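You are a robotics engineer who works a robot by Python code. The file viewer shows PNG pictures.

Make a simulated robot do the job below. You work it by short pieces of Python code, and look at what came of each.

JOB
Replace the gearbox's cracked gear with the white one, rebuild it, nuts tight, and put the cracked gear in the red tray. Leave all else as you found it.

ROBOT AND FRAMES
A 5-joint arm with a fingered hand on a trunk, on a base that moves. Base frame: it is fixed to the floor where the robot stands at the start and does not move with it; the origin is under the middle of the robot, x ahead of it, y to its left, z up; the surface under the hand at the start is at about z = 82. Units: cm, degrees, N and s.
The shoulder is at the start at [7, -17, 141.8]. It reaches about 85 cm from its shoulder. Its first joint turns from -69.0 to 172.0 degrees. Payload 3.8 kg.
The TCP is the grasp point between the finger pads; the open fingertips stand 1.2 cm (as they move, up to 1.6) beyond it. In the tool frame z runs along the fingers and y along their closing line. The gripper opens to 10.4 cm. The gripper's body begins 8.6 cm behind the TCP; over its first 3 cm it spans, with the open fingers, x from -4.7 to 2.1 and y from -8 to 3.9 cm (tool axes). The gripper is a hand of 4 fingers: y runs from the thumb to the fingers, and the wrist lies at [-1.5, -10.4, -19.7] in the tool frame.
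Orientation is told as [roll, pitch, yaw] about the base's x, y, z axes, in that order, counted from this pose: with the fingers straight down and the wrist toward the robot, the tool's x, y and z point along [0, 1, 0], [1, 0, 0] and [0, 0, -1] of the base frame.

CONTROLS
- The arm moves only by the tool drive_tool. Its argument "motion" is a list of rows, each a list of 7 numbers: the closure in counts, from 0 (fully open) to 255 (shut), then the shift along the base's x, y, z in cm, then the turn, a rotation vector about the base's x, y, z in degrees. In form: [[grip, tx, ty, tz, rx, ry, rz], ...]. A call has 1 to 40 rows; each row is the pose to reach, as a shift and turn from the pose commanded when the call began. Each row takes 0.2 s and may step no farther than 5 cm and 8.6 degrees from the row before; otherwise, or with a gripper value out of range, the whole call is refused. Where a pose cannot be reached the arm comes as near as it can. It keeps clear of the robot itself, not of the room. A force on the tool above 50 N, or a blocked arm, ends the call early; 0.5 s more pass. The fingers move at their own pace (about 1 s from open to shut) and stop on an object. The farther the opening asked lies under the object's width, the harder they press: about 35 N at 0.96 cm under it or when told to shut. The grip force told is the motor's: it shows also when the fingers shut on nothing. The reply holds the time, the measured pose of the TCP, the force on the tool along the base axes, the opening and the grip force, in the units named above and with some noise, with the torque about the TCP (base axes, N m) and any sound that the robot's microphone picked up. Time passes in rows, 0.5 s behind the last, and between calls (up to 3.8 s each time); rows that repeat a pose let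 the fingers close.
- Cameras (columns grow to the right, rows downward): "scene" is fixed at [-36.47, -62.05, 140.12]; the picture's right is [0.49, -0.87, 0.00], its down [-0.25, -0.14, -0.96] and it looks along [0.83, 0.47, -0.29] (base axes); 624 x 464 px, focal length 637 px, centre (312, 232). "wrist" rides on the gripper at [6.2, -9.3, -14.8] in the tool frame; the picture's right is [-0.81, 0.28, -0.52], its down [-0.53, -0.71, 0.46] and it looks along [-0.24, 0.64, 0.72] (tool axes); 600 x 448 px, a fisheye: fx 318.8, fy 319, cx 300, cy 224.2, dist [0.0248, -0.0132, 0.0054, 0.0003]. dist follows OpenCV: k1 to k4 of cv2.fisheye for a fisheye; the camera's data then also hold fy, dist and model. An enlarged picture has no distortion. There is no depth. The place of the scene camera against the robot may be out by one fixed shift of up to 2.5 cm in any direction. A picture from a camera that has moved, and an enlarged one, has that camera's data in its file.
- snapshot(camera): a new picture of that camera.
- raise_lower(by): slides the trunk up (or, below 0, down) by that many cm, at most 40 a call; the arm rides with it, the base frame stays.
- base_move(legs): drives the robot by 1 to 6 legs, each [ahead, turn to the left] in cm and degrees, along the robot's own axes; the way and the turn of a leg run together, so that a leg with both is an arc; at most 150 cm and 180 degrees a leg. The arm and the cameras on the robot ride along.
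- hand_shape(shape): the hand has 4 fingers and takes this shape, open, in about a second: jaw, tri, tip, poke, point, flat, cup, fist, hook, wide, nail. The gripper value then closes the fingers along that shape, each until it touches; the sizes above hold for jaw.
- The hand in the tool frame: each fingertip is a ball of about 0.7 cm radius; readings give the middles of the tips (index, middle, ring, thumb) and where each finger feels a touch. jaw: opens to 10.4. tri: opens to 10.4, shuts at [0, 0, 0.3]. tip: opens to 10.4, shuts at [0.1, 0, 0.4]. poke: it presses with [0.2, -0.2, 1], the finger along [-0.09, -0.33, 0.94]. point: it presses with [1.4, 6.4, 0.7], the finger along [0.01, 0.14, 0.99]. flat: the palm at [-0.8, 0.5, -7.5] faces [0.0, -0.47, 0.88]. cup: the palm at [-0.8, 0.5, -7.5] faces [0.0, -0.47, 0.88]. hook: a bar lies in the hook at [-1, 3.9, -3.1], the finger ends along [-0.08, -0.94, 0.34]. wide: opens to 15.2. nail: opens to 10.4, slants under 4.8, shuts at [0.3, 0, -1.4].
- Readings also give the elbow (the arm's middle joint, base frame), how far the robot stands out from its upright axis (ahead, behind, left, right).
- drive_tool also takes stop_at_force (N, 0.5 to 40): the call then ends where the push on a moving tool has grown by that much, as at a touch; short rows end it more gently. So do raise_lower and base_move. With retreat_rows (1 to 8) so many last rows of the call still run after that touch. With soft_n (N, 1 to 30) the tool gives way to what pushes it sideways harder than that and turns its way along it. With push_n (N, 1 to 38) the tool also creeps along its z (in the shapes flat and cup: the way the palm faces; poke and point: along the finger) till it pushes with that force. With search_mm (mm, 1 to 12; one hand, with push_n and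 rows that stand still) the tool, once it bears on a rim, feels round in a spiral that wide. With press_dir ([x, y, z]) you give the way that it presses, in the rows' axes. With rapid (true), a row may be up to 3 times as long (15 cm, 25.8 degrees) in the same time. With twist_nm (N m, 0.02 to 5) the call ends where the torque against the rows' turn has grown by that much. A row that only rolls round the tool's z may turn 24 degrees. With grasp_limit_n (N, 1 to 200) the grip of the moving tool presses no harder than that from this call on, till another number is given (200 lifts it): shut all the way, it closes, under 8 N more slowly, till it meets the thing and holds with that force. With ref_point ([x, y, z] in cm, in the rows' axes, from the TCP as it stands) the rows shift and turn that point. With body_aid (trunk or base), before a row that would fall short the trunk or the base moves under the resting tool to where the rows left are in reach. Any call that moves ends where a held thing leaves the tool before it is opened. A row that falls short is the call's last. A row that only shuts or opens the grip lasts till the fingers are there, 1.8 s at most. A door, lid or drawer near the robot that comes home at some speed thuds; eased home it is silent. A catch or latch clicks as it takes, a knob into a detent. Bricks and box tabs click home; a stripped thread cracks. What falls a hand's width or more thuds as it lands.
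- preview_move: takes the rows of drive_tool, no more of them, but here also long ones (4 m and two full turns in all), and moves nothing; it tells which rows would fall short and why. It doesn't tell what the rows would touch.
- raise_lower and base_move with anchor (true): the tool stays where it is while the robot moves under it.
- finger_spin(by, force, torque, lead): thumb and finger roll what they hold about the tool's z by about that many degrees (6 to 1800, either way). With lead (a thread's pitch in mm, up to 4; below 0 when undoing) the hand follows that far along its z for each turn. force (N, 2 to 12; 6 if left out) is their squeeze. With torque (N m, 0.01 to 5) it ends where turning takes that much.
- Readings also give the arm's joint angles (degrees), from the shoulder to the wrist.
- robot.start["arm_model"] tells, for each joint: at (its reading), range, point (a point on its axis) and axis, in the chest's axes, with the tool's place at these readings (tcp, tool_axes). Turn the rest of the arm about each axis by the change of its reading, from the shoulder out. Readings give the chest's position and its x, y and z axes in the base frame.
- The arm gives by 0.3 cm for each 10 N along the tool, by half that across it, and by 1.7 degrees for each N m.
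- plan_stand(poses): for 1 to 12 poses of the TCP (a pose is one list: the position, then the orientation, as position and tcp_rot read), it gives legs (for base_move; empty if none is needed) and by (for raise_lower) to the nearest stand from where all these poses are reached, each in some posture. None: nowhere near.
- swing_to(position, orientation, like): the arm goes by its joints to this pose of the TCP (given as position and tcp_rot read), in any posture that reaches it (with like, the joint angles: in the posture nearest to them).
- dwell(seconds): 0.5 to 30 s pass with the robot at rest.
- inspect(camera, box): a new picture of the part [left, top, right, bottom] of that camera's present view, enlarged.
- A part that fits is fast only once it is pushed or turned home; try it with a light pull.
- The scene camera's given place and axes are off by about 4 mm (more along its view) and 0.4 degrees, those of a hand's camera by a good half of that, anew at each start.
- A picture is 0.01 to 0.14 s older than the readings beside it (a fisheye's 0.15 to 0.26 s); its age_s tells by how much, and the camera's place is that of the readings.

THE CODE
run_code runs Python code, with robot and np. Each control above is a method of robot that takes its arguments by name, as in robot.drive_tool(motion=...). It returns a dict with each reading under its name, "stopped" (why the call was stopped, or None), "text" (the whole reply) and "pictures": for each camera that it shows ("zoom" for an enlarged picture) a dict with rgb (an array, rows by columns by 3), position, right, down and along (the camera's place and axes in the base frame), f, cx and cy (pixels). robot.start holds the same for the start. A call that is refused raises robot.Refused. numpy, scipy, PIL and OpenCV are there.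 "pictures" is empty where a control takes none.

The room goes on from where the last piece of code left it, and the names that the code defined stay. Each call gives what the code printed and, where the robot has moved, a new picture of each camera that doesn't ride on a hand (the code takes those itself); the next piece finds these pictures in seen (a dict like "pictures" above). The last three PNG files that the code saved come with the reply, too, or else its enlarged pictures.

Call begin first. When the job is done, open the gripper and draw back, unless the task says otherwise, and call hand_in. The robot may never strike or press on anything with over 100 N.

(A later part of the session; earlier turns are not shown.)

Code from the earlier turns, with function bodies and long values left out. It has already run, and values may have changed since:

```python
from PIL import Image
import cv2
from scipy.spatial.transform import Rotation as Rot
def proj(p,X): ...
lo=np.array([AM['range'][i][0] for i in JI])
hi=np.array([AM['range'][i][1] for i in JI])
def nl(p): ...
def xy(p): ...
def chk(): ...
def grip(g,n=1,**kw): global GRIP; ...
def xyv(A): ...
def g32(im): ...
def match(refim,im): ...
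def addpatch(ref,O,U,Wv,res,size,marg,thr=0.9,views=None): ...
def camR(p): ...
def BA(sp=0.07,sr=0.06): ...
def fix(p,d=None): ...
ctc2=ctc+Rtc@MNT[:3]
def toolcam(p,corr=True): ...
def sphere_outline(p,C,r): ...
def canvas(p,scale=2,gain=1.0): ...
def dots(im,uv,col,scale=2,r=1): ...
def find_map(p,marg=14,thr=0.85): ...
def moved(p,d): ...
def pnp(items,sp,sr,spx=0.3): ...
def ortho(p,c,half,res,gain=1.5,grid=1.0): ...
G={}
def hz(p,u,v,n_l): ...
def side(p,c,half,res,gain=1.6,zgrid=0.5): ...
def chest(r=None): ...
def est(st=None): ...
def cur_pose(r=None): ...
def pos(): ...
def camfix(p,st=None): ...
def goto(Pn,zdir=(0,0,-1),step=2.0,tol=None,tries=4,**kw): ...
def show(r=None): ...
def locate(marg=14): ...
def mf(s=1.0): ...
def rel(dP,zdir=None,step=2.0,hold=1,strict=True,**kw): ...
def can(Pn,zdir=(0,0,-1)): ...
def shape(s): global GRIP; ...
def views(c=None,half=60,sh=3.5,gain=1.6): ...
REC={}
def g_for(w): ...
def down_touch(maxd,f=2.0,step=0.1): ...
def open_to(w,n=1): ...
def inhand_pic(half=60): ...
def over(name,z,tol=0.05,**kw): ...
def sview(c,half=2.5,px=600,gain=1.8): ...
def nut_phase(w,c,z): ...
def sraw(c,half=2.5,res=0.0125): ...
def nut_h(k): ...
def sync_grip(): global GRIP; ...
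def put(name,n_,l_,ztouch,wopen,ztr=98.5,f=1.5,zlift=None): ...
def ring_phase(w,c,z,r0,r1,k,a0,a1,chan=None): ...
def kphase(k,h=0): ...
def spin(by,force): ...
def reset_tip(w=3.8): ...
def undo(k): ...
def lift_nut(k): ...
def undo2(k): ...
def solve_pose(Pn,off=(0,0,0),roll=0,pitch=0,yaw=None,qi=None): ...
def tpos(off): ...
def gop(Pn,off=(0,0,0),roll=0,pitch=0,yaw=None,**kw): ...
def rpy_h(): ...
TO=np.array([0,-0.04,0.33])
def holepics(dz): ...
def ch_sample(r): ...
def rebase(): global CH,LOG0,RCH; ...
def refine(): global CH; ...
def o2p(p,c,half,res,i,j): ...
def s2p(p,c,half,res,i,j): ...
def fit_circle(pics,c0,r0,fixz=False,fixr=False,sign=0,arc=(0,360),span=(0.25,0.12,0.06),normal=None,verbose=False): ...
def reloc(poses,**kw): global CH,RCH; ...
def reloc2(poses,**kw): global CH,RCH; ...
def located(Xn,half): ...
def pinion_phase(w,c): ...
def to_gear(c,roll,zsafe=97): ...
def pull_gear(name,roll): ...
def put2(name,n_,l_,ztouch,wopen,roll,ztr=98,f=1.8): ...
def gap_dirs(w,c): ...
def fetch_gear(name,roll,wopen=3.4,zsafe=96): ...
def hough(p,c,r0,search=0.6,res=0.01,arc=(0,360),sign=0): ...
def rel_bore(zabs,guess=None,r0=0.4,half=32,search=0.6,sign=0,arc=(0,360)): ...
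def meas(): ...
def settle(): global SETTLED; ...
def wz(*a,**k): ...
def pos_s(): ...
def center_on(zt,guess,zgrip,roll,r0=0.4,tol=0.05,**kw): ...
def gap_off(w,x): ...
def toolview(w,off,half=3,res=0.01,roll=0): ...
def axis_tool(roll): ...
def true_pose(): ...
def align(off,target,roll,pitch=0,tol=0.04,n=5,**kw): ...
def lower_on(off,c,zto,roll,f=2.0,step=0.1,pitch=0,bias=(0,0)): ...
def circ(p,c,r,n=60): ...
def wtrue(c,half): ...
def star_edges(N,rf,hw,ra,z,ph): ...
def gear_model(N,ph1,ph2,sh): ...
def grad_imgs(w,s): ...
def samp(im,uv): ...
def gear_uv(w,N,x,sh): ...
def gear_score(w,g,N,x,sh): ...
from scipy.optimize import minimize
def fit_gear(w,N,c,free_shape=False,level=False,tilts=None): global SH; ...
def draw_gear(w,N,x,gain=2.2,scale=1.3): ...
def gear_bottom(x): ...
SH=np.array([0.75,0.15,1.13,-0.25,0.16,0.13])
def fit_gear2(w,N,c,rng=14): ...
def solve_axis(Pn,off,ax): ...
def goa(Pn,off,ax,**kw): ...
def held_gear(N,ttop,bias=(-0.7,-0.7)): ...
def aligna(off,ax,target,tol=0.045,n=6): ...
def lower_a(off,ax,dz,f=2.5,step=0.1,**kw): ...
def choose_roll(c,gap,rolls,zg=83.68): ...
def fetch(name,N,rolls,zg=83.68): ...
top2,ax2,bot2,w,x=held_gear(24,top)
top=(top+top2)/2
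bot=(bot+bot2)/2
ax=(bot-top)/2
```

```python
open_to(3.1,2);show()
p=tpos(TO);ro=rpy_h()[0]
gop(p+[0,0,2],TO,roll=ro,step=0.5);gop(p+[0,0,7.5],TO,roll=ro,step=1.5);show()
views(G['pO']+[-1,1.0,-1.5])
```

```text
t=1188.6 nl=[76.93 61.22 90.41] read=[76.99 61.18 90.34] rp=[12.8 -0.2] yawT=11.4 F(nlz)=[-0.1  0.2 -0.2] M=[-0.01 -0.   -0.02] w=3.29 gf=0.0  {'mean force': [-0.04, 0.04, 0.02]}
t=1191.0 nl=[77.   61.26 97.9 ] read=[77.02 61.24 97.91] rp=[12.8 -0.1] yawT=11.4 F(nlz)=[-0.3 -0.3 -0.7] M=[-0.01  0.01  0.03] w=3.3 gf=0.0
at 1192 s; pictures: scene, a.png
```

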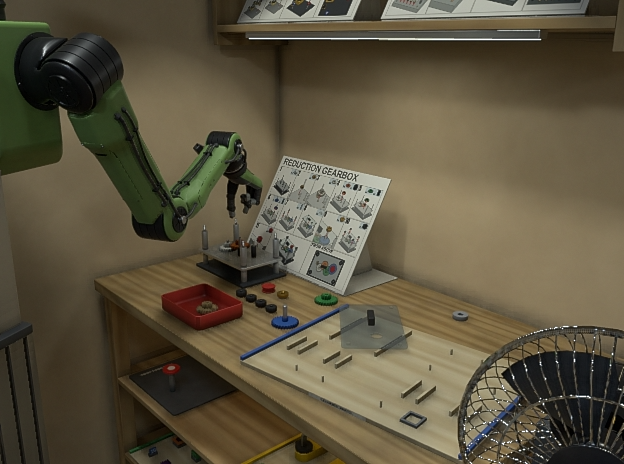

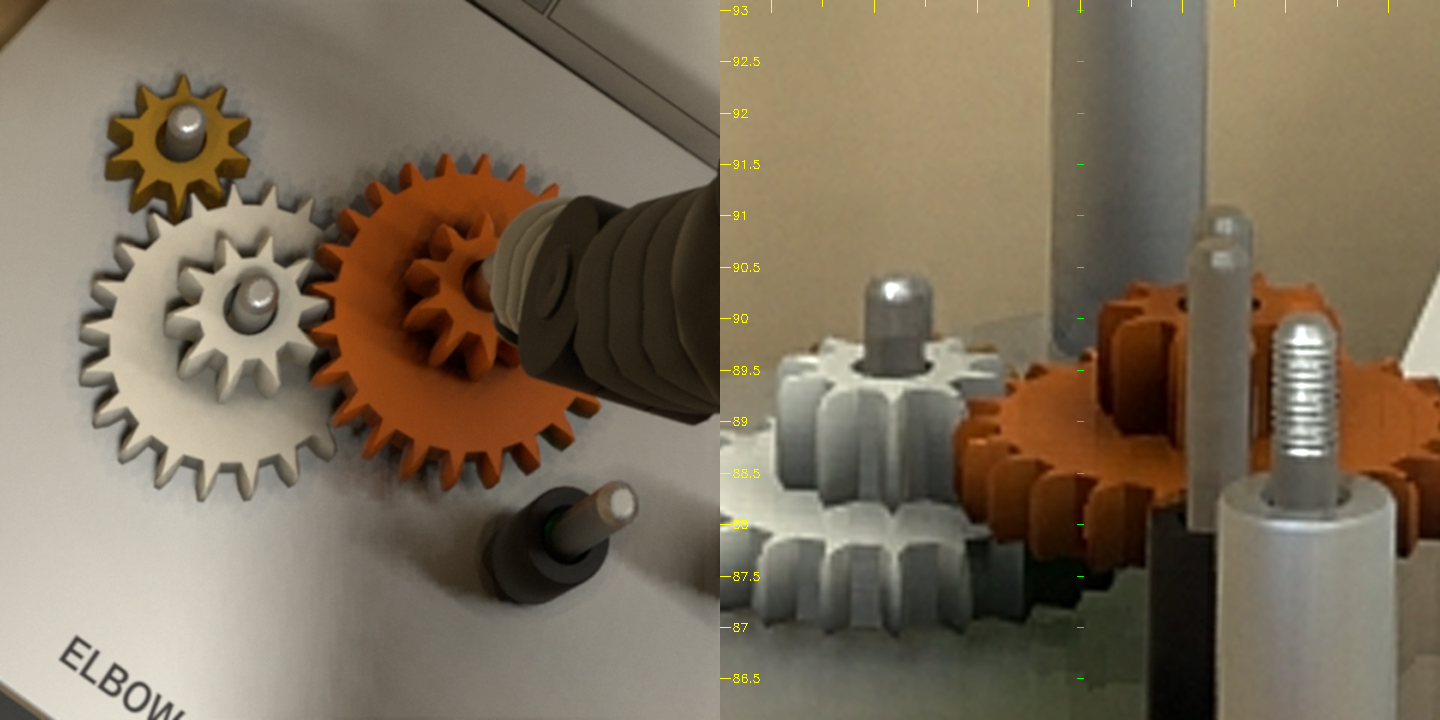

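```python
g=REC['green']['put'];print(g)
ok=[]
for ro in range(-20,11,2):
    try:
        ys=[]
        for P in ([g[0],g[1],83.68],[g[0],g[1],98],[G['pG'][0],G['pG'][1],98],[G['pG'][0],G['pG'][1],90.9]):
            Pq,z,q,B=solve_pose(P,TO,roll=ro);ys.append(round(np.degrees(np.arctan2(B[1,1],B[0,1]))+19.45,1))
            m=min((q-lo).min(),(hi-q).min());ys.append(round(m,1))
        ok.append(ro);print(ro,ys)
    except Exception as e: print(ro,e)
```

```text
[79.67  30.421 83.688]
-20 [np.float64(-38.2), np.float64(52.4), np.float64(-53.3), np.float64(23.8), np.float64(-0.3), np.float64(25.6), np.float64(0.1), np.float64(25.4)]
-18 [np.float64(-37.3), np.float64(52.1), np.float64(-52.4), np.float64(22.5), np.float64(1.9), np.float64(25.5), np.float64(2.3), np.float64(25.3)]
-16 [np.float64(-36.2), np.float64(51.8), np.float64(-51.3), np.float64(21.4), np.float64(4.3), np.float64(25.3), np.float64(4.6), np.float64(25.1)]
-14 [np.float64(-34.9), np.float64(51.6), np.float64(-50.0), np.float64(20.5), np.float64(6.8), np.float64(25.1), np.float64(7.1), np.float64(25.0)]
-12 [np.float64(-33.4), np.float64(51.4), np.float64(-48.4), np.float64(19.8), np.float64(9.4), np.float64(24.9), np.float64(9.6), np.float64(24.8)]
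-10 [np.float64(-31.6), np.float64(51.1), np.float64(-46.6), np.float64(19.2), np.float64(12.1), np.float64(24.8), np.float64(12.3), np.float64(24.6)]
-8 [np.float64(-29.6), np.float64(50.9), np.float64(-44.6), np.float64(18.7), np.float64(14.9), np.float64(24.5), np.float64(15.1), np.float64(24.4)]
-6 [np.float64(-27.4), np.float64(50.7), np.float64(-42.3), np.float64(18.5), np.float64(17.8), np.float64(24.3), np.float64(18.0), np.float64(24.2)]
-4 [np.float64(-25.0), np.float64(50.6), np.float64(-39.7), np.float64(18.4), np.float64(20.7), np.float64(24.1), np.float64(20.9), np.float64(24.0)]
-2 [np.float64(-22.3), np.float64(50.4), np.float64(-36.9), np.float64(18.4), np.float64(23.7), np.float64(23.9), np.float64(23.9), np.float64(23.8)]
0 [np.float64(-19.5), np.float64(50.2), np.float64(-33.9), np.float64(18.6), np.float64(26.8), np.float64(23.6), np.float64(26.9), np.float64(23.6)]
2 [np.float64(-16.4), np.float64(50.1), np.float64(-30.7), np.float64(19.0), np.float64(29.8), np.float64(23.4), np.float64(29.9), np.float64(23.3)]
4 [np.float64(-13.2), np.float64(49.9), np.float64(-27.4), np.float64(19.4), np.float64(32.9), np.float64(23.1), np.float64(32.9), np.float64(23.1)]
6 [np.float64(-9.9), np.float64(49.8), np.float64(-23.8), np.float64(20.0), np.float64(35.9), np.float64(22.9), np.float64(35.9), np.float64(22.9)]
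8 [np.float64(-6.5), np.float64(49.7), np.float64(-20.2), np.float64(20.7), np.float64(38.9), np.float64(22.6), np.float64(38.8), np.float64(22.6)]
10 [np.float64(-3.0), np.float64(49.5), np.float64(-16.5), np.float64(21.5), np.float64(41.8), np.float64(22.4), np.float64(41.7), np.float64(22.4)]
at 1192 s; pictures: none, as the robot has not moved
```

```python
gop([76.9,53,98],TO,roll=-12,step=2.5)
res=fetch('green',26,np.arange(-20,3,1.))
if res is not None:
    top,ax,bot,w,x=res
views(pos())
```

```text
centre [79.741 30.481 83.98   0.399] gap 11.353746130760435 roll -4.0 err 0.21486913837378552
   rel [ 0.005 -0.072] 0.57 [79.77 30.6  83.7 ]
   rel [-0.034 -0.   ] 0.58 [79.69 30.56 83.63]
off 0.08625386923957024
t=1205.8 nl=[79.79 30.48 84.06] read=[79.83 30.58 84.  ] rp=[ 3.9 -0.1] yawT=-24.6 F(nlz)=[-0.2 -0.8  1.9] M=[-0.05 -0.04 -0.03] w=1.54 gf=10.1  {'mean force': [-0.02, -0.23, 1.82], 'touch': [[0.19, 1.12, 0.59], None, None, [0.06, -1.31, 0.28]]}
t=1209.0 nl=[79.84 30.46 89.21] read=[79.77 30.47 89.05] rp=[ 4.  -0.1] yawT=-30.1 F(nlz)=[-0.4 -0.6  0. ] M=[ 0.02  0.04 -0.03] w=1.52 gf=10.4  {'touch': [[0.13, 1.02, 0.41], None, None, [0.09, -1.31, 0.24]]}
   gear tilt [-0.3  1.1] score 0.49 top [ 0.07 -0.13  0.1 ] bot [-0.1  -0.16  2.09]
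at 1210 s; pictures: scene, a.png
```

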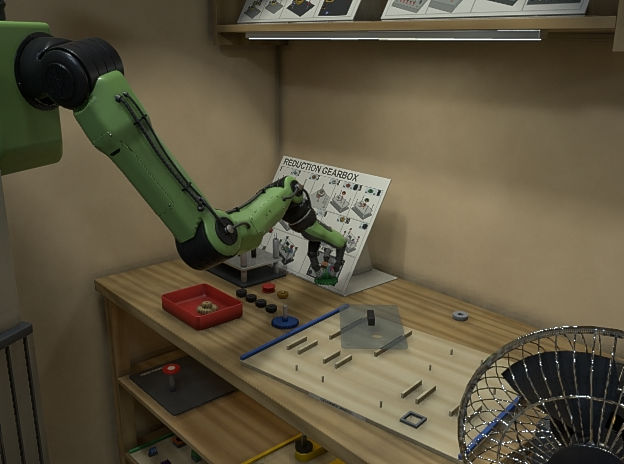

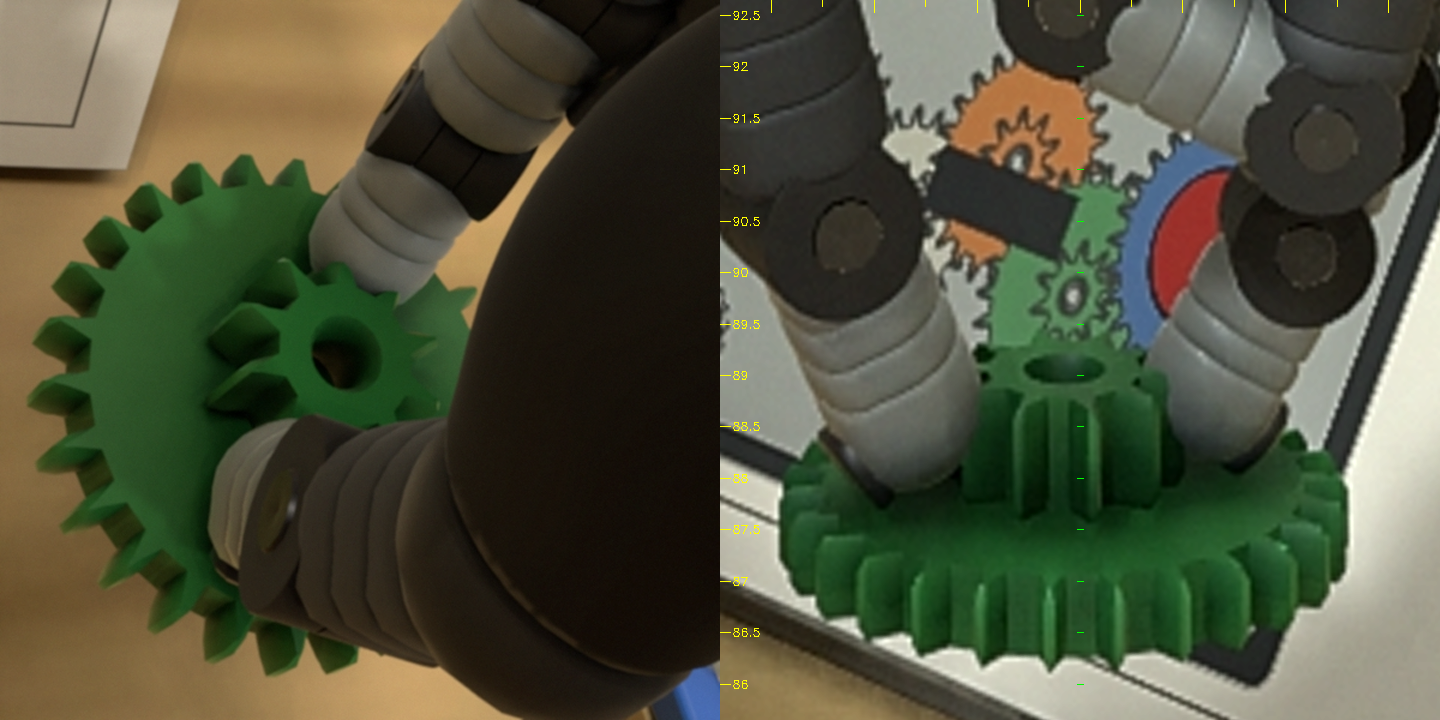

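```python
p=tpos(TO)
gop([p[0],p[1],98],TO,roll=-4,step=2);show()
gop([G['pG'][0],G['pG'][1]-6,98],TO,roll=-4,step=2.5)
gop([G['pG'][0],G['pG'][1],97.5],TO,roll=-4,step=2);show()
top2,ax2,bot2,w,x=held_gear(26,top)
top=(top+2*top2)/3;bot=(bot+2*bot2)/3;ax=(bot-top)/2
goa(G['pG']+[0,0,1.3],bot,ax,step=1);show()
top2,ax2,bot2,w,x=held_gear(26,top)
top=(top+top2)/2;bot=(bot+bot2)/2;ax=(bot-top)/2
goa(G['pG']+[0,0,0.4],bot,ax,step=0.4)
e=aligna(bot,ax,G['pG']+[0,0,0.35]);show()
views(G['pG']+[0,0,0.5])
```

```text
t=1211.0 nl=[79.84 30.49 98.41] read=[79.84 30.56 98.35] rp=[ 4.4 -0.1] yawT=-39.7 F(nlz)=[ 0.7 -0.5  0. ] M=[-0.01 -0.01  0.  ] w=1.52 gf=9.8  {'touch': [[0.09, 1.02, 0.49], None, None, [0.13, -1.35, 0.32]]}
t=1214.6 nl=[74.92 58.09 97.76] read=[74.87 58.2  97.8 ] rp=[ 3.9 -0.2] yawT=20.8 F(nlz)=[-0.   0.4 -0.2] M=[ 0.    0.02 -0.01] w=1.53 gf=9.3  {'touch': [[0.11, 1.05, 0.38], None, None, [0.1, -1.27, 0.28]]}
   gear tilt [-0.5  1.2] score 0.46 top [ 0.1  -0.06  0.1 ] bot [-0.04 -0.11  2.09]
t=1216.2 nl=[74.89 58.18 95.36] read=[74.95 58.19 95.36] rp=[ 4.2 -0.8] yawT=20.6 F(nlz)=[-0.9  0.7  0.4] M=[ 0.01 -0.03  0.01] w=1.53 gf=9.9  {'touch': [[0.13, 1.17, 0.33], None, None, [0.1, -1.3, 0.31]]}
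   gear tilt [-0.   0.8] score 0.46 top [ 0.05 -0.06  0.1 ] bot [-0.09 -0.12  2.09]
   err [-0.039 -0.005  0.04 ] fk-map [ 0.043 -0.05   0.048]
t=1218.5 nl=[74.99 58.1  94.4 ] read=[74.99 58.1  94.35] rp=[ 4.  -1.5] yawT=20.8 F(nlz)=[ 0.4  0.4 -1. ] M=[-0.01 -0.01 -0.01] w=1.5 gf=10.1  {'mean force': [0.16, 0.03, -0.32], 'touch': [[0.13, 1.07, 0.4], None, None, [-0.01, -1.2, 0.33]]}
at 1219 s; pictures: scene, a.png
```

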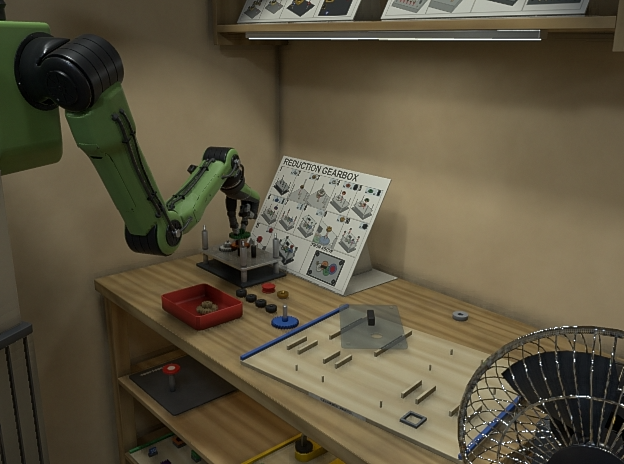

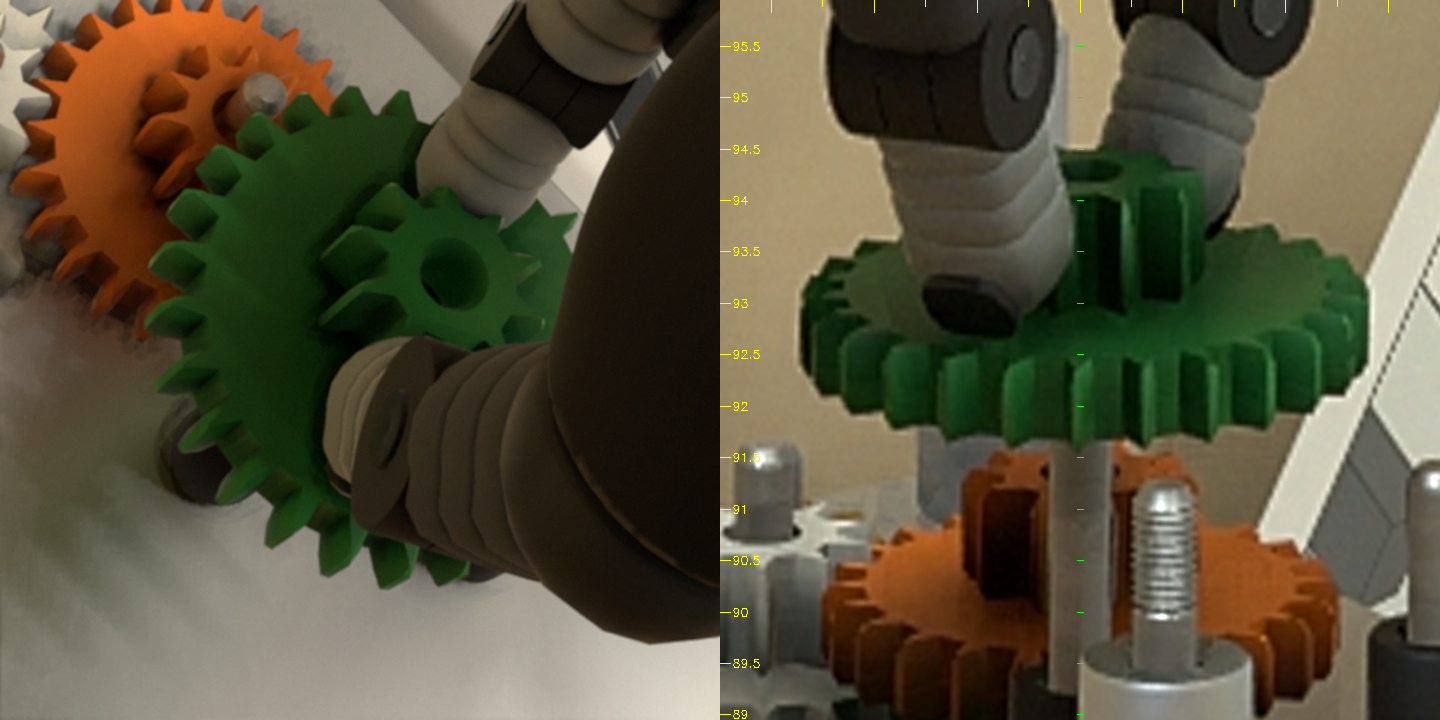

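```python
r=lower_a(bot,ax,1.6)
if not r['stopped']:
    r=lower_a(bot,ax,tpos(bot)[2]-89.33,f=2.0)
print(r['stopped'],mf(0.6))
views(G['pG']+[1,1.4,-1.5])
```

```text
t=1222.1 nl=[74.89 58.14 92.72] read=[74.97 58.24 92.68] rp=[ 4.1 -1.4] yawT=20.8 F(nlz)=[0.5 0.1 0.5] M=[-0.04 -0.   -0.01] w=1.52 gf=10.2  {'touch': [[0.04, 1.14, 0.38], None, None, [-0.06, -1.21, 0.31]]}
   bottom [74.79 58.18 90.63]
t=1225.2 nl=[74.94 58.15 91.51] read=[75.   58.16 91.45] rp=[ 4.1 -1.5] yawT=20.8 F(nlz)=[ 0.2  0.6 -0.9] M=[ 0.01 -0.03 -0.03] w=1.52 gf=10.5  {'touch': [[0.13, 1.09, 0.45], None, None, [0.08, -1.17, 0.28]]}
   bottom [74.84 58.19 89.41]
None [ 0.312 -0.314 -0.52 ]
at 1226 s; pictures: scene, a.png
```

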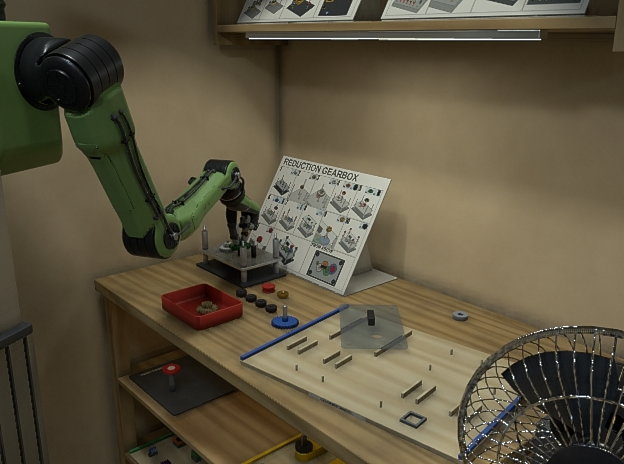

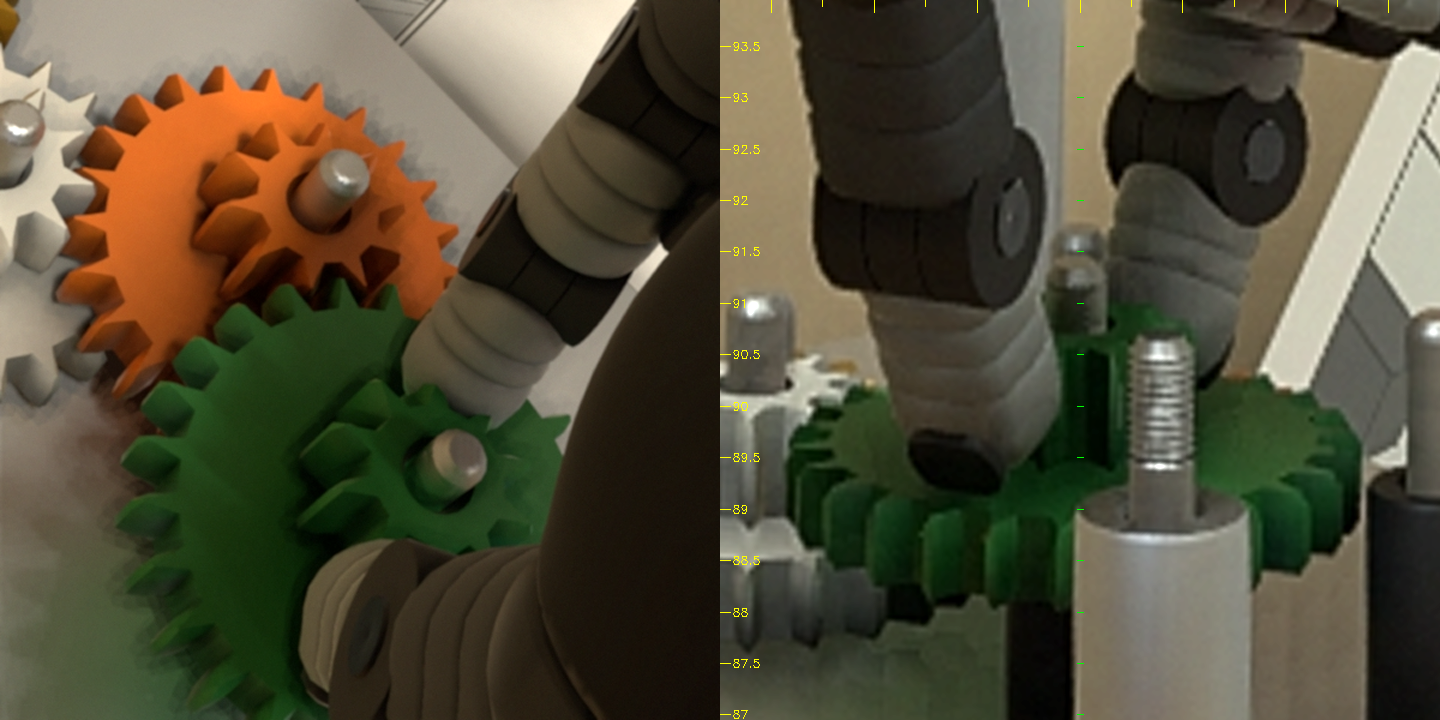

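```python
open_to(3.1,2);show()
p=tpos(TO);ro=rpy_h()[0]
gop(p+[0,0,2],TO,roll=ro,step=0.5);gop(p+[0,0,6.5],TO,roll=ro,step=1.5);show()
views(G['pG']+[0,1.0,-1.5])
print({k:(v if not isinstance(v,dict) else list(v.keys())) for k,v in REC['blue'].items()} if isinstance(REC['blue'],dict) else REC['blue'])
```

```text
t=1228.1 nl=[74.94 58.15 91.51] read=[75.01 58.15 91.47] rp=[ 4.1 -1.5] yawT=20.8 F(nlz)=[ 0.2 -0.3  0.4] M=[ 0.02 -0.   -0.02] w=3.38 gf=0.0  {'mean force': [0.17, 0.15, 0.06]}
t=1230.7 nl=[74.93 58.12 98.11] read=[74.99 57.9  98.06] rp=[ 4.  -0.2] yawT=20.6 F(nlz)=[-1.1 -0.4  0.5] M=[-0.03 -0.   -0.02] w=3.39 gf=0.0  
{'p': array([76.794, 54.975, 93.127]), 'w': ['position', 'right', 'down', 'along', 'f', 'cx', 'cy', 'age_s', 'rgb', 'st'], 'held': ['position', 'right', 'down', 'along', 'f', 'cx', 'cy', 'age_s', 'rgb', 'st'], 'heldp': array([76.739, 54.989, 95.993]), 'put': array([65.087, 27.275, 84.834]), 'putheld': ['position', 'right', 'down', 'along', 'f', 'cx', 'cy', 'age_s', 'rgb', 'st'], 'putpic': ['position', 'right', 'down', 'along', 'f', 'cx', 'cy', 'age_s', 'rgb', 'st']}
at 1231 s; pictures: scene, a.png
```

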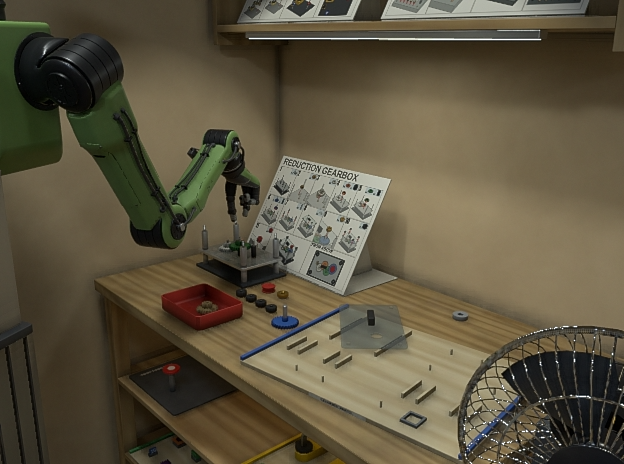

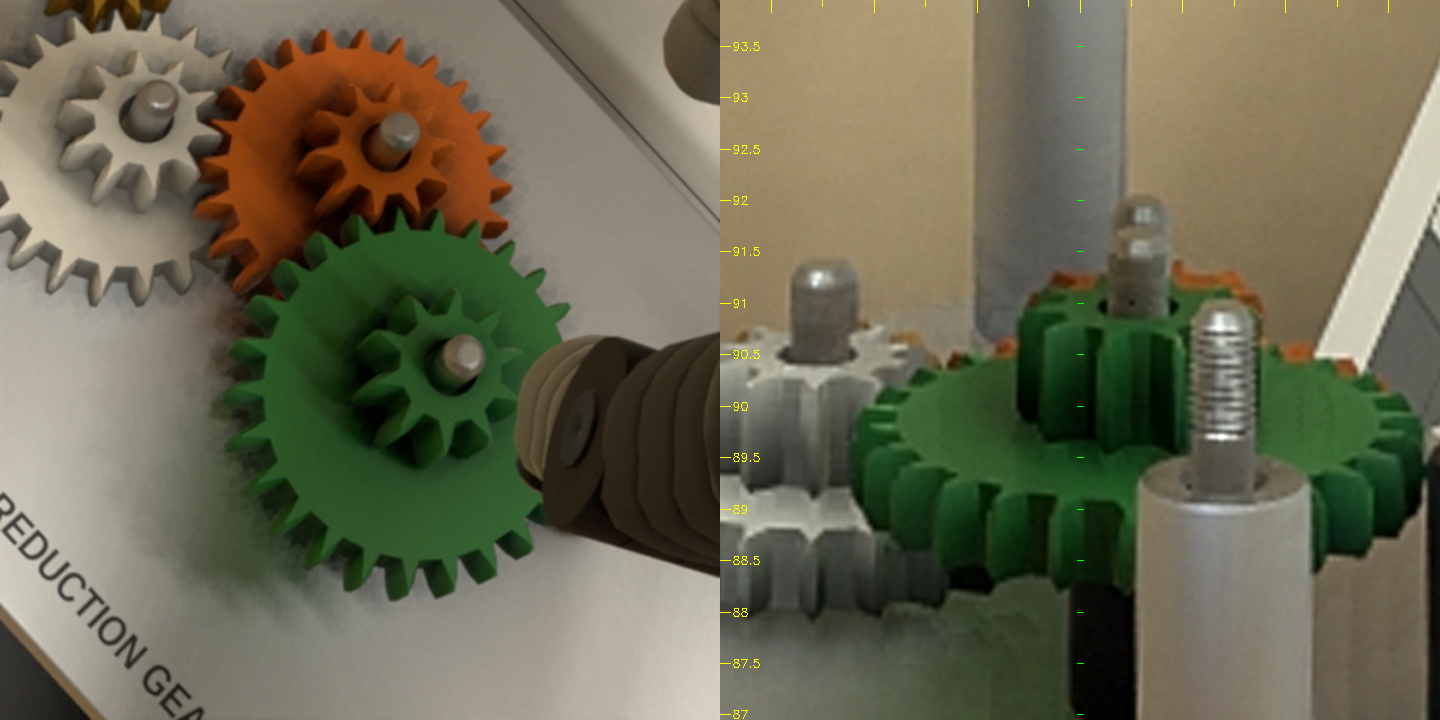

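```python
print(SH)
gop([73,48,98.5],TO,roll=0,step=2.5)
goto([71,38,98.5],step=2.5);goto([66,28.5,90],step=2);show()
open_to(2.6,1)
gop([65.09,27.28,88],TO,roll=0,step=1,tol=0.08);show()
w,s=views([65.09,27.28,84.5])
```

```text
[ 0.75   0.12   1.135 -0.222  0.126  0.196]
t=1236.3 nl=[66.07 28.48 89.99] read=[66.05 28.52 89.99] rp=[-0.   0.1] yawT=-27.3 F(nlz)=[ 0.2 -0.5  0.1] M=[-0.01  0.02  0.  ] w=3.39 gf=0.1  
t=1238.2 nl=[65.18 27.2  88.41] read=[65.16 27.27 88.31] rp=[-0.2 -0. ] yawT=-26.7 F(nlz)=[ 0.9 -0.1  0.4] M=[-0.01 -0.   -0.02] w=2.88 gf=0.1
at 1239 s; pictures: scene, a.png
```

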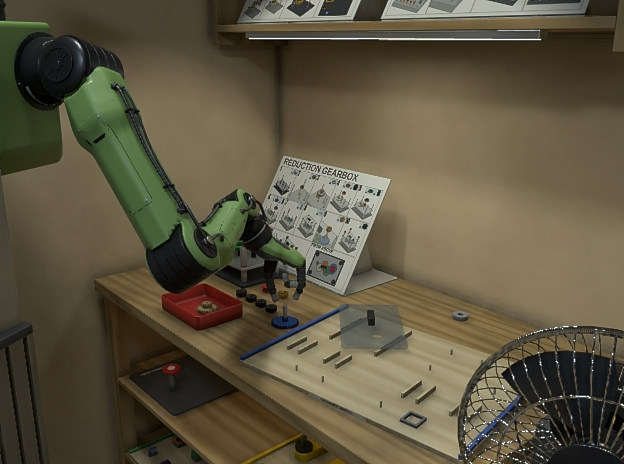

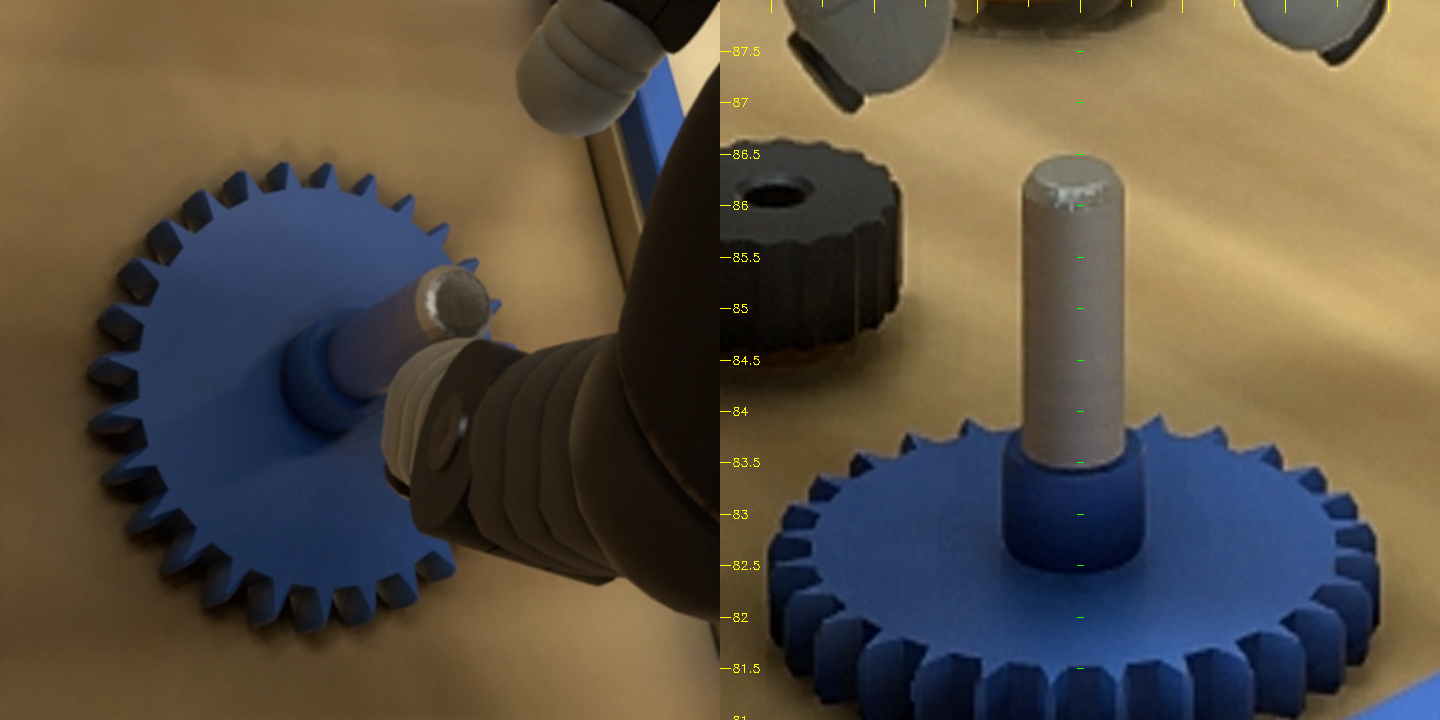

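```python
def blue_uv(w,x,H=3.65,rt=0.36):
    # x: centre of wheel's top face (3), tilt a,b, phase
    P,Nm=star_edges(28,2.8+SH[3],SH[4],2.8+SH[5],0,x[5])
    R=Rot.from_rotvec(np.radians([x[3],x[4],0])).as_matrix()
    Tg=np.c_[-Nm[:,1],Nm[:,0],Nm[:,2]]
    cam=R.T@(nl(w['position'])-x[:3]);az=np.arctan2(cam[1],cam[0]);d=np.hypot(cam[0],cam[1])
    Ps=[];Ts=[]
    for s_ in (-1,1):
        a=az+s_*np.arccos(0.5/d)
        for z in np.linspace(1.1,H-0.2,25): Ps.append([0.5*np.cos(a),0.5*np.sin(a),z]);Ts.append([0,0,1])
    for a in np.linspace(0,2*np.pi,40,endpoint=False): Ps.append([rt*np.cos(a),rt*np.sin(a),H]);Ts.append([-np.sin(a),np.cos(a),0])
    for a in az+np.pi+np.linspace(-1.2,1.2,16): Ps.append([.5*np.cos(a),.5*np.sin(a),H-0.15]);Ts.append([-np.sin(a),np.cos(a),0])
    n1=len(P);P=np.vstack([P,Ps]);Tg=np.vstack([Tg,Ts])
    uv=proj(w,xyv(x[:3]+P@R.T));tv=proj(w,xyv(x[:3]+(P+0.01*Tg)@R.T))-uv;tv/=np.linalg.norm(tv,axis=1,keepdims=True)
    return uv,np.c_[tv[:,1],-tv[:,0]],n1
def blue_score(w,g,x,**k):
    uv,nv,n1=blue_uv(w,x,**k);gx,gy=samp(g[0],uv),samp(g[1],uv)
    d=np.sqrt(((gx*nv[:,:1]+gy*nv[:,1:])**2).sum(1));m=np.sqrt((gx**2+gy**2).sum(1))
    v=((d/(m+1e-6))**4*m/(m+0.35));return 0.6*v[:n1].mean()+0.4*v[n1:].mean()
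def blue_top(x,H=3.65): return x[:3]+Rot.from_rotvec(np.radians([x[3],x[4],0])).as_matrix()@np.array([0,0,H])
def blue_bot(x): return blue_top(x,-0.8)
def fit_blue(w,x0,free=(0,1,3,4,5),rng=0.2,tr=0):
    g=grad_imgs(w,2.5);rs=np.random.RandomState(0);c=[]
    for i in range(2500):
        x=np.array(x0,float);x[:2]+=rs.uniform(-rng,rng,2);x[5]=rs.uniform(0,360/28)
        if tr:
            dt=rs.uniform(-tr,tr,2);x[3:5]+=dt;x[:3]-=blue_top(x,1.8)-blue_top(np.r_[x[:3],x0[3:]],1.8)
        c.append((blue_score(w,g,x),x))
    c.sort(key=lambda o:-o[0]);out=[];g=grad_imgs(w,1.5);idx=list(free);sc_=np.array([.03,.03,.03,1,1,.7])[idx];n=len(idx)
    for _,x1 in c[:8]:
        def f(y):
            xx=x1.copy();xx[idx]+=y*sc_;return -blue_score(w,g,xx)
        r=minimize(f,np.zeros(n),method='Nelder-Mead',options=dict(initial_simplex=np.vstack([np.zeros(n),np.eye(n)]),maxfev=400,xatol=0.03,fatol=1e-4))
        xx=x1.copy();xx[idx]+=r.x*sc_;out.append((-r.fun,xx))
    out.sort(key=lambda o:-o[0]);return out[0][1],out[0][0]
def draw_blue(w,x,name='b.png'):
    im=np.clip(np.asarray(w['rgb']).astype(float)*1.6,0,255).astype(np.uint8);im=cv2.resize(im,None,fx=1.5,fy=1.5);uv,_,_=blue_uv(w,x)
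    for u,v in uv*1.5: cv2.circle(im,(int(u),int(v)),1,(255,255,0),-1)
    Image.fromarray(im).save(name)
w=wz([65.09,27.28,84],50);T,R=est();w.update(position=T+R@ctc2)
xb,sc=fit_blue(w,np.array([65.09,27.28,82.8,0,0,0]),free=(0,1,3,4,5));print(xb,sc,blue_top(xb))
draw_blue(w,xb)
```

```text
[64.907 27.124 82.8    0.119  0.048  8.821] 0.6074532865865032 [64.91  27.116 86.45 ]
at 1239 s; pictures: b.png
```

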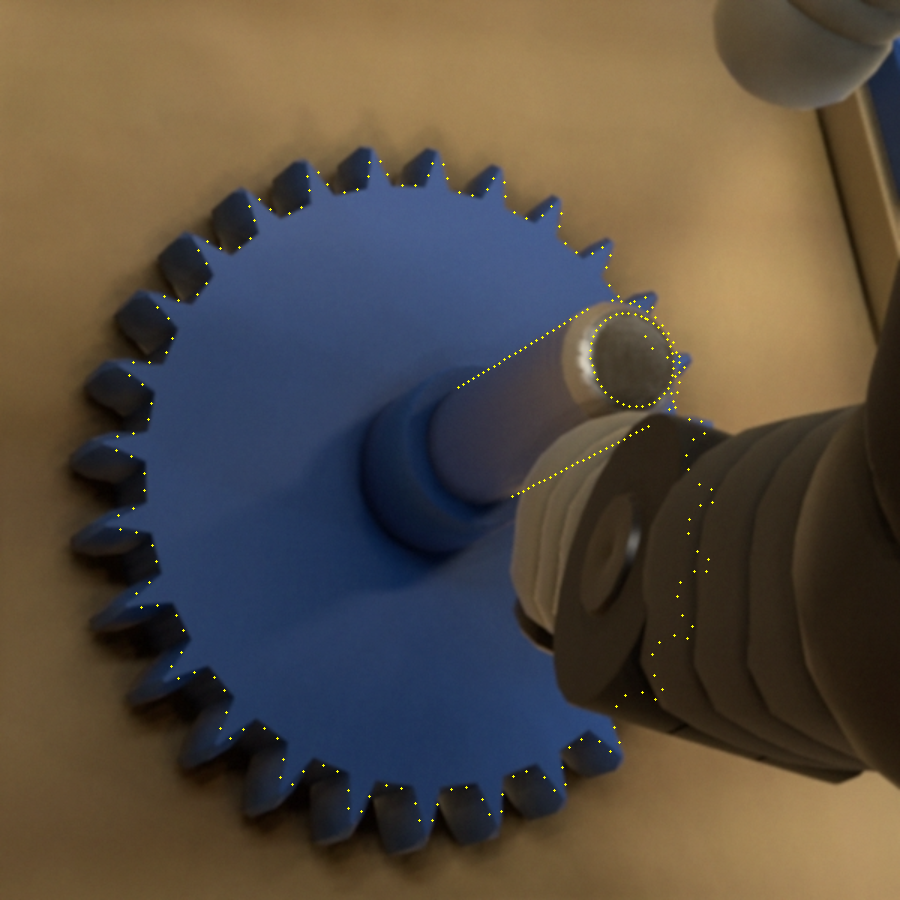

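```python
def see_blue(x0,free=(0,1),rng=0.15,tr=0):
    w=wz(x0[:3]+[0,0,1.2],55);T,R=est();w.update(position=T+R@ctc2)
    x,sc=fit_blue(w,x0,free=free,rng=rng,tr=tr);return w,x,sc,T,R
gop([xb[0],xb[1],87.3],TO,roll=0,tol=0.05)
gop([xb[0],xb[1],84.5],TO,roll=0,tol=0.05,step=0.4,stop_at_force=2.5);show()
x0=np.r_[xb[:3],0,0,xb[5]]
for i in range(4):
    w,x,sc,T,R=see_blue(x0,free=(0,1,5));d=x[:2]-tpos(TO)[:2];print(x,sc,d)
    if np.abs(d).max()<0.05: break
    gop([x[0],x[1],84.5],TO,roll=0)
draw_blue(w,x)
```

```text
t=1244.8 nl=[64.97 27.13 84.78] read=[64.92 27.1  84.66] rp=[-0.   0.1] yawT=-18.8 F(nlz)=[ 0.4 -0.1 -0.1] M=[ 0.   -0.03  0.02] w=2.88 gf=0.1  
[64.873 27.141 82.8    0.     0.     8.893] 0.6103697178698424 [-0.058 -0.006]
[64.872 27.193 82.8    0.     0.     8.777] 0.6321921573224625 [0.03  0.067]
[64.856 27.147 82.8    0.     0.     8.778] 0.6125620264182876 [ 0.005 -0.025]
at 1248 s; pictures: scene, b.png
```

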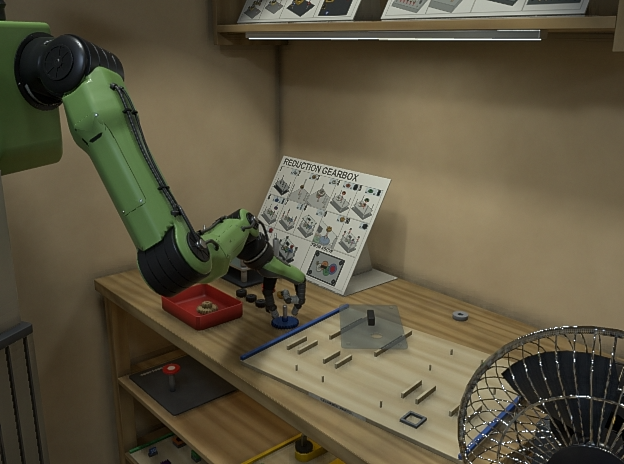

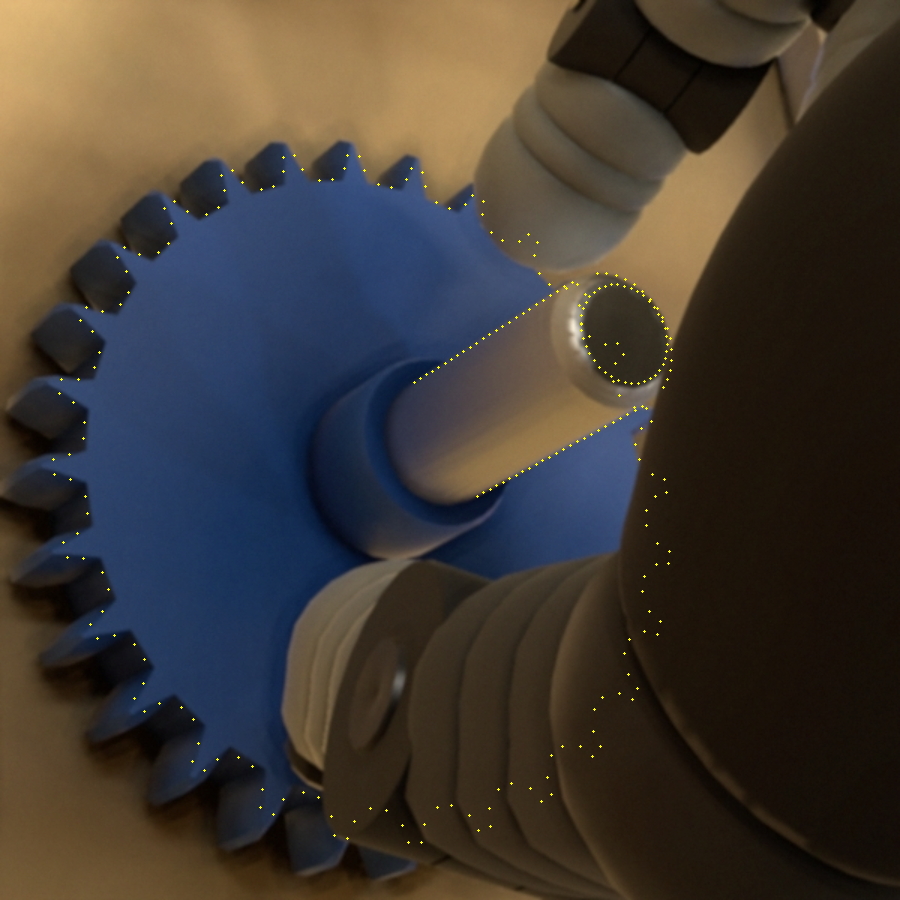

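```python
r=grip(255,3,grasp_limit_n=10);show();settle();T,R=est();bw=R.T@(xy(x[:3])-T)
p=tpos(TO);gop(p+[0,0,1.5],TO,roll=0,step=0.3);gop(p+[0,0,4],TO,roll=0,step=1);show()
def held_blue(bw,axb=(0,0,1),tr=5):
    settle();T,R=est();c=nl(T+R@bw);a=nl(T+R@(np.array(bw)-np.array(axb)))-c;a/=np.linalg.norm(a)
    x0=np.r_[c,-np.degrees(a[1]),np.degrees(a[0]),0]
    w,x,sc,T,R=see_blue(x0,free=(0,1,2,3,4,5),rng=0.15,tr=tr)
    bw2=R.T@(xy(x[:3])-T);bo=R.T@(xy(blue_bot(x))-T);a=(bo-bw2)/0.8
    print('   blue tilt',x[3:5].round(1),'score',round(sc,2),'wheel top',bw2.round(2),'bot',bo.round(2),'ax',a.round(3));draw_blue(w,x)
    return bw2,a,bo,w,x
print(bw)
bw,ax,bot,w,x=held_blue(bw)
```

```text
t=1250.4 nl=[64.89 27.16 84.87] read=[64.92 27.11 84.84] rp=[-0. -0.] yawT=-18.6 F(nlz)=[0.7 0.1 0.4] M=[-0.03 -0.02 -0.01] w=0.49 gf=9.8  {'mean force': [-0.02, 0.03, 0.19], 'touch': [[0.03, 0.53, 0.43], None, None, [-0.07, -0.51, 0.29]]}
t=1253.6 nl=[64.99 27.21 88.98] read=[65.03 27.14 89.01] rp=[ 0.1 -0.1] yawT=-28.2 F(nlz)=[0.1 0.6 0.4] M=[ 0.01 -0.01 -0.03] w=0.49 gf=9.8  {'touch': [[0.05, 0.47, 0.44], None, None, [-0.01, -0.51, 0.26]]}
[-0.021 -0.028  2.068]
   blue tilt [1.3 2.3] score 0.6 wheel top [-0.11  0.04  2.21] bot [-0.11 -0.    3.  ] ax [-0.    -0.048  0.999]
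at 1254 s; pictures: scene, b.png
```

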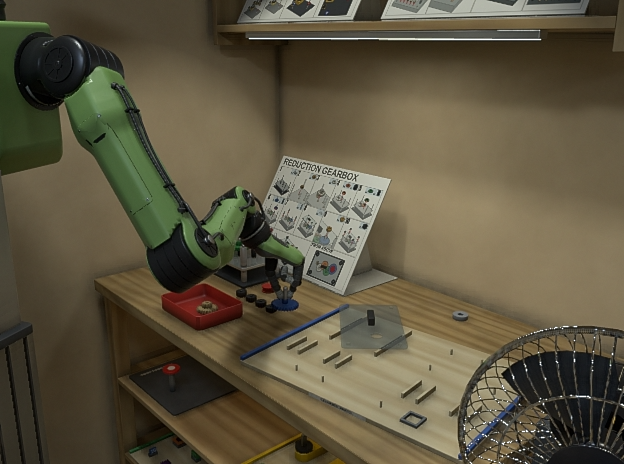

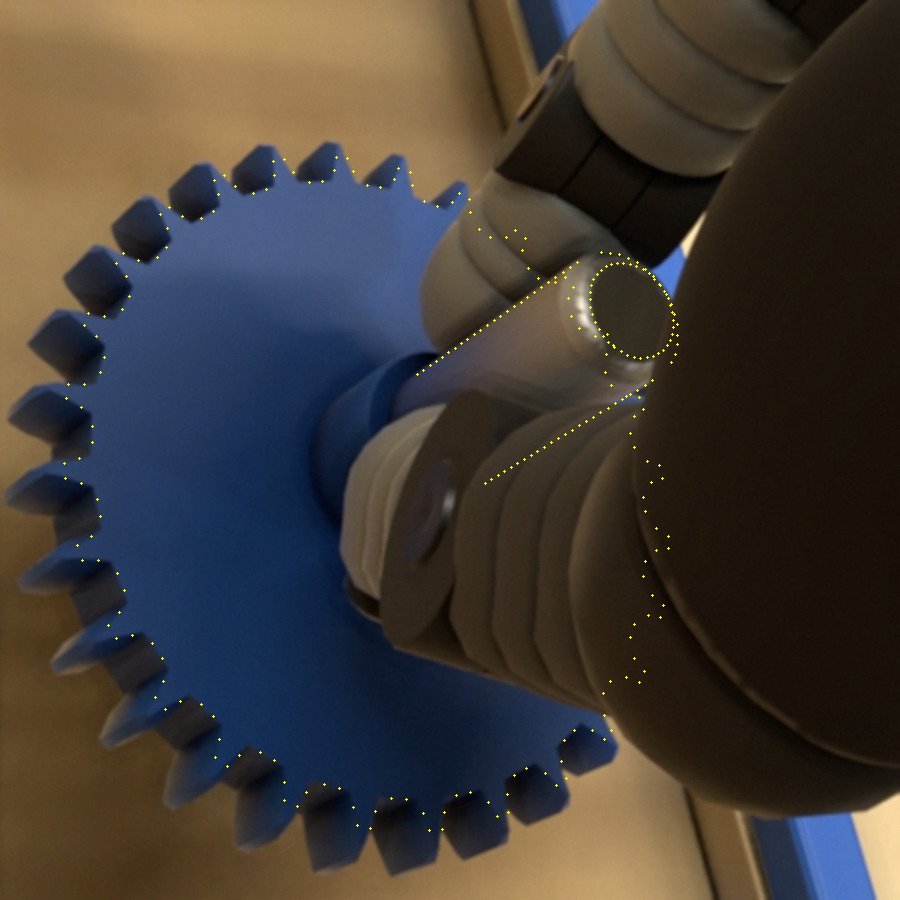

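```python
goto([66,28.5,90.5],step=1.5);goto([71,38,98.6],step=1.8);goto([75,47,98.8],step=1.8);goto([G['pB'][0],G['pB'][1],98.5],step=1.5);show()
bw,ax,bot,w,x=held_blue(bw,ax,tr=3)
goa(G['pB']+[0,0,1.0],bot,ax,step=0.8);show()
bw2,ax2,bot2,w,x=held_blue(bw,ax,tr=2)
views(G['pB']+[0,0,1.5])
```

```text
t=1260.6 nl=[76.8  54.89 98.41] read=[76.95 54.88 98.47] rp=[-0.2  0.5] yawT=19.9 F(nlz)=[-0.1 -0.3  0.1] M=[ 0.05  0.02 -0.04] w=0.48 gf=4.2  {'touch': [[0.09, 0.53, 0.38], None, None, [-0.02, -0.45, 0.19]]}
   blue tilt [-0.8  0.6] score 0.58 wheel top [-0.05  0.    2.18] bot [-0.06 -0.    2.98] ax [-0.007 -0.009  1.   ]
t=1262.4 nl=[76.77 54.83 95.98] read=[76.78 54.73 95.93] rp=[ 0.2 -0.5] yawT=19.7 F(nlz)=[-0.4  0.3 -1.1] M=[-0.    0.03  0.04] w=0.48 gf=4.7  {'touch': [[0.07, 0.54, 0.4], None, None, [-0.03, -0.49, 0.39]]}
   blue tilt [-0.2  0.3] score 0.59 wheel top [-0.07  0.04  2.26] bot [-0.08  0.02  3.06] ax [-0.005 -0.014  1.   ]
at 1263 s; pictures: scene, b.png, a.png
```

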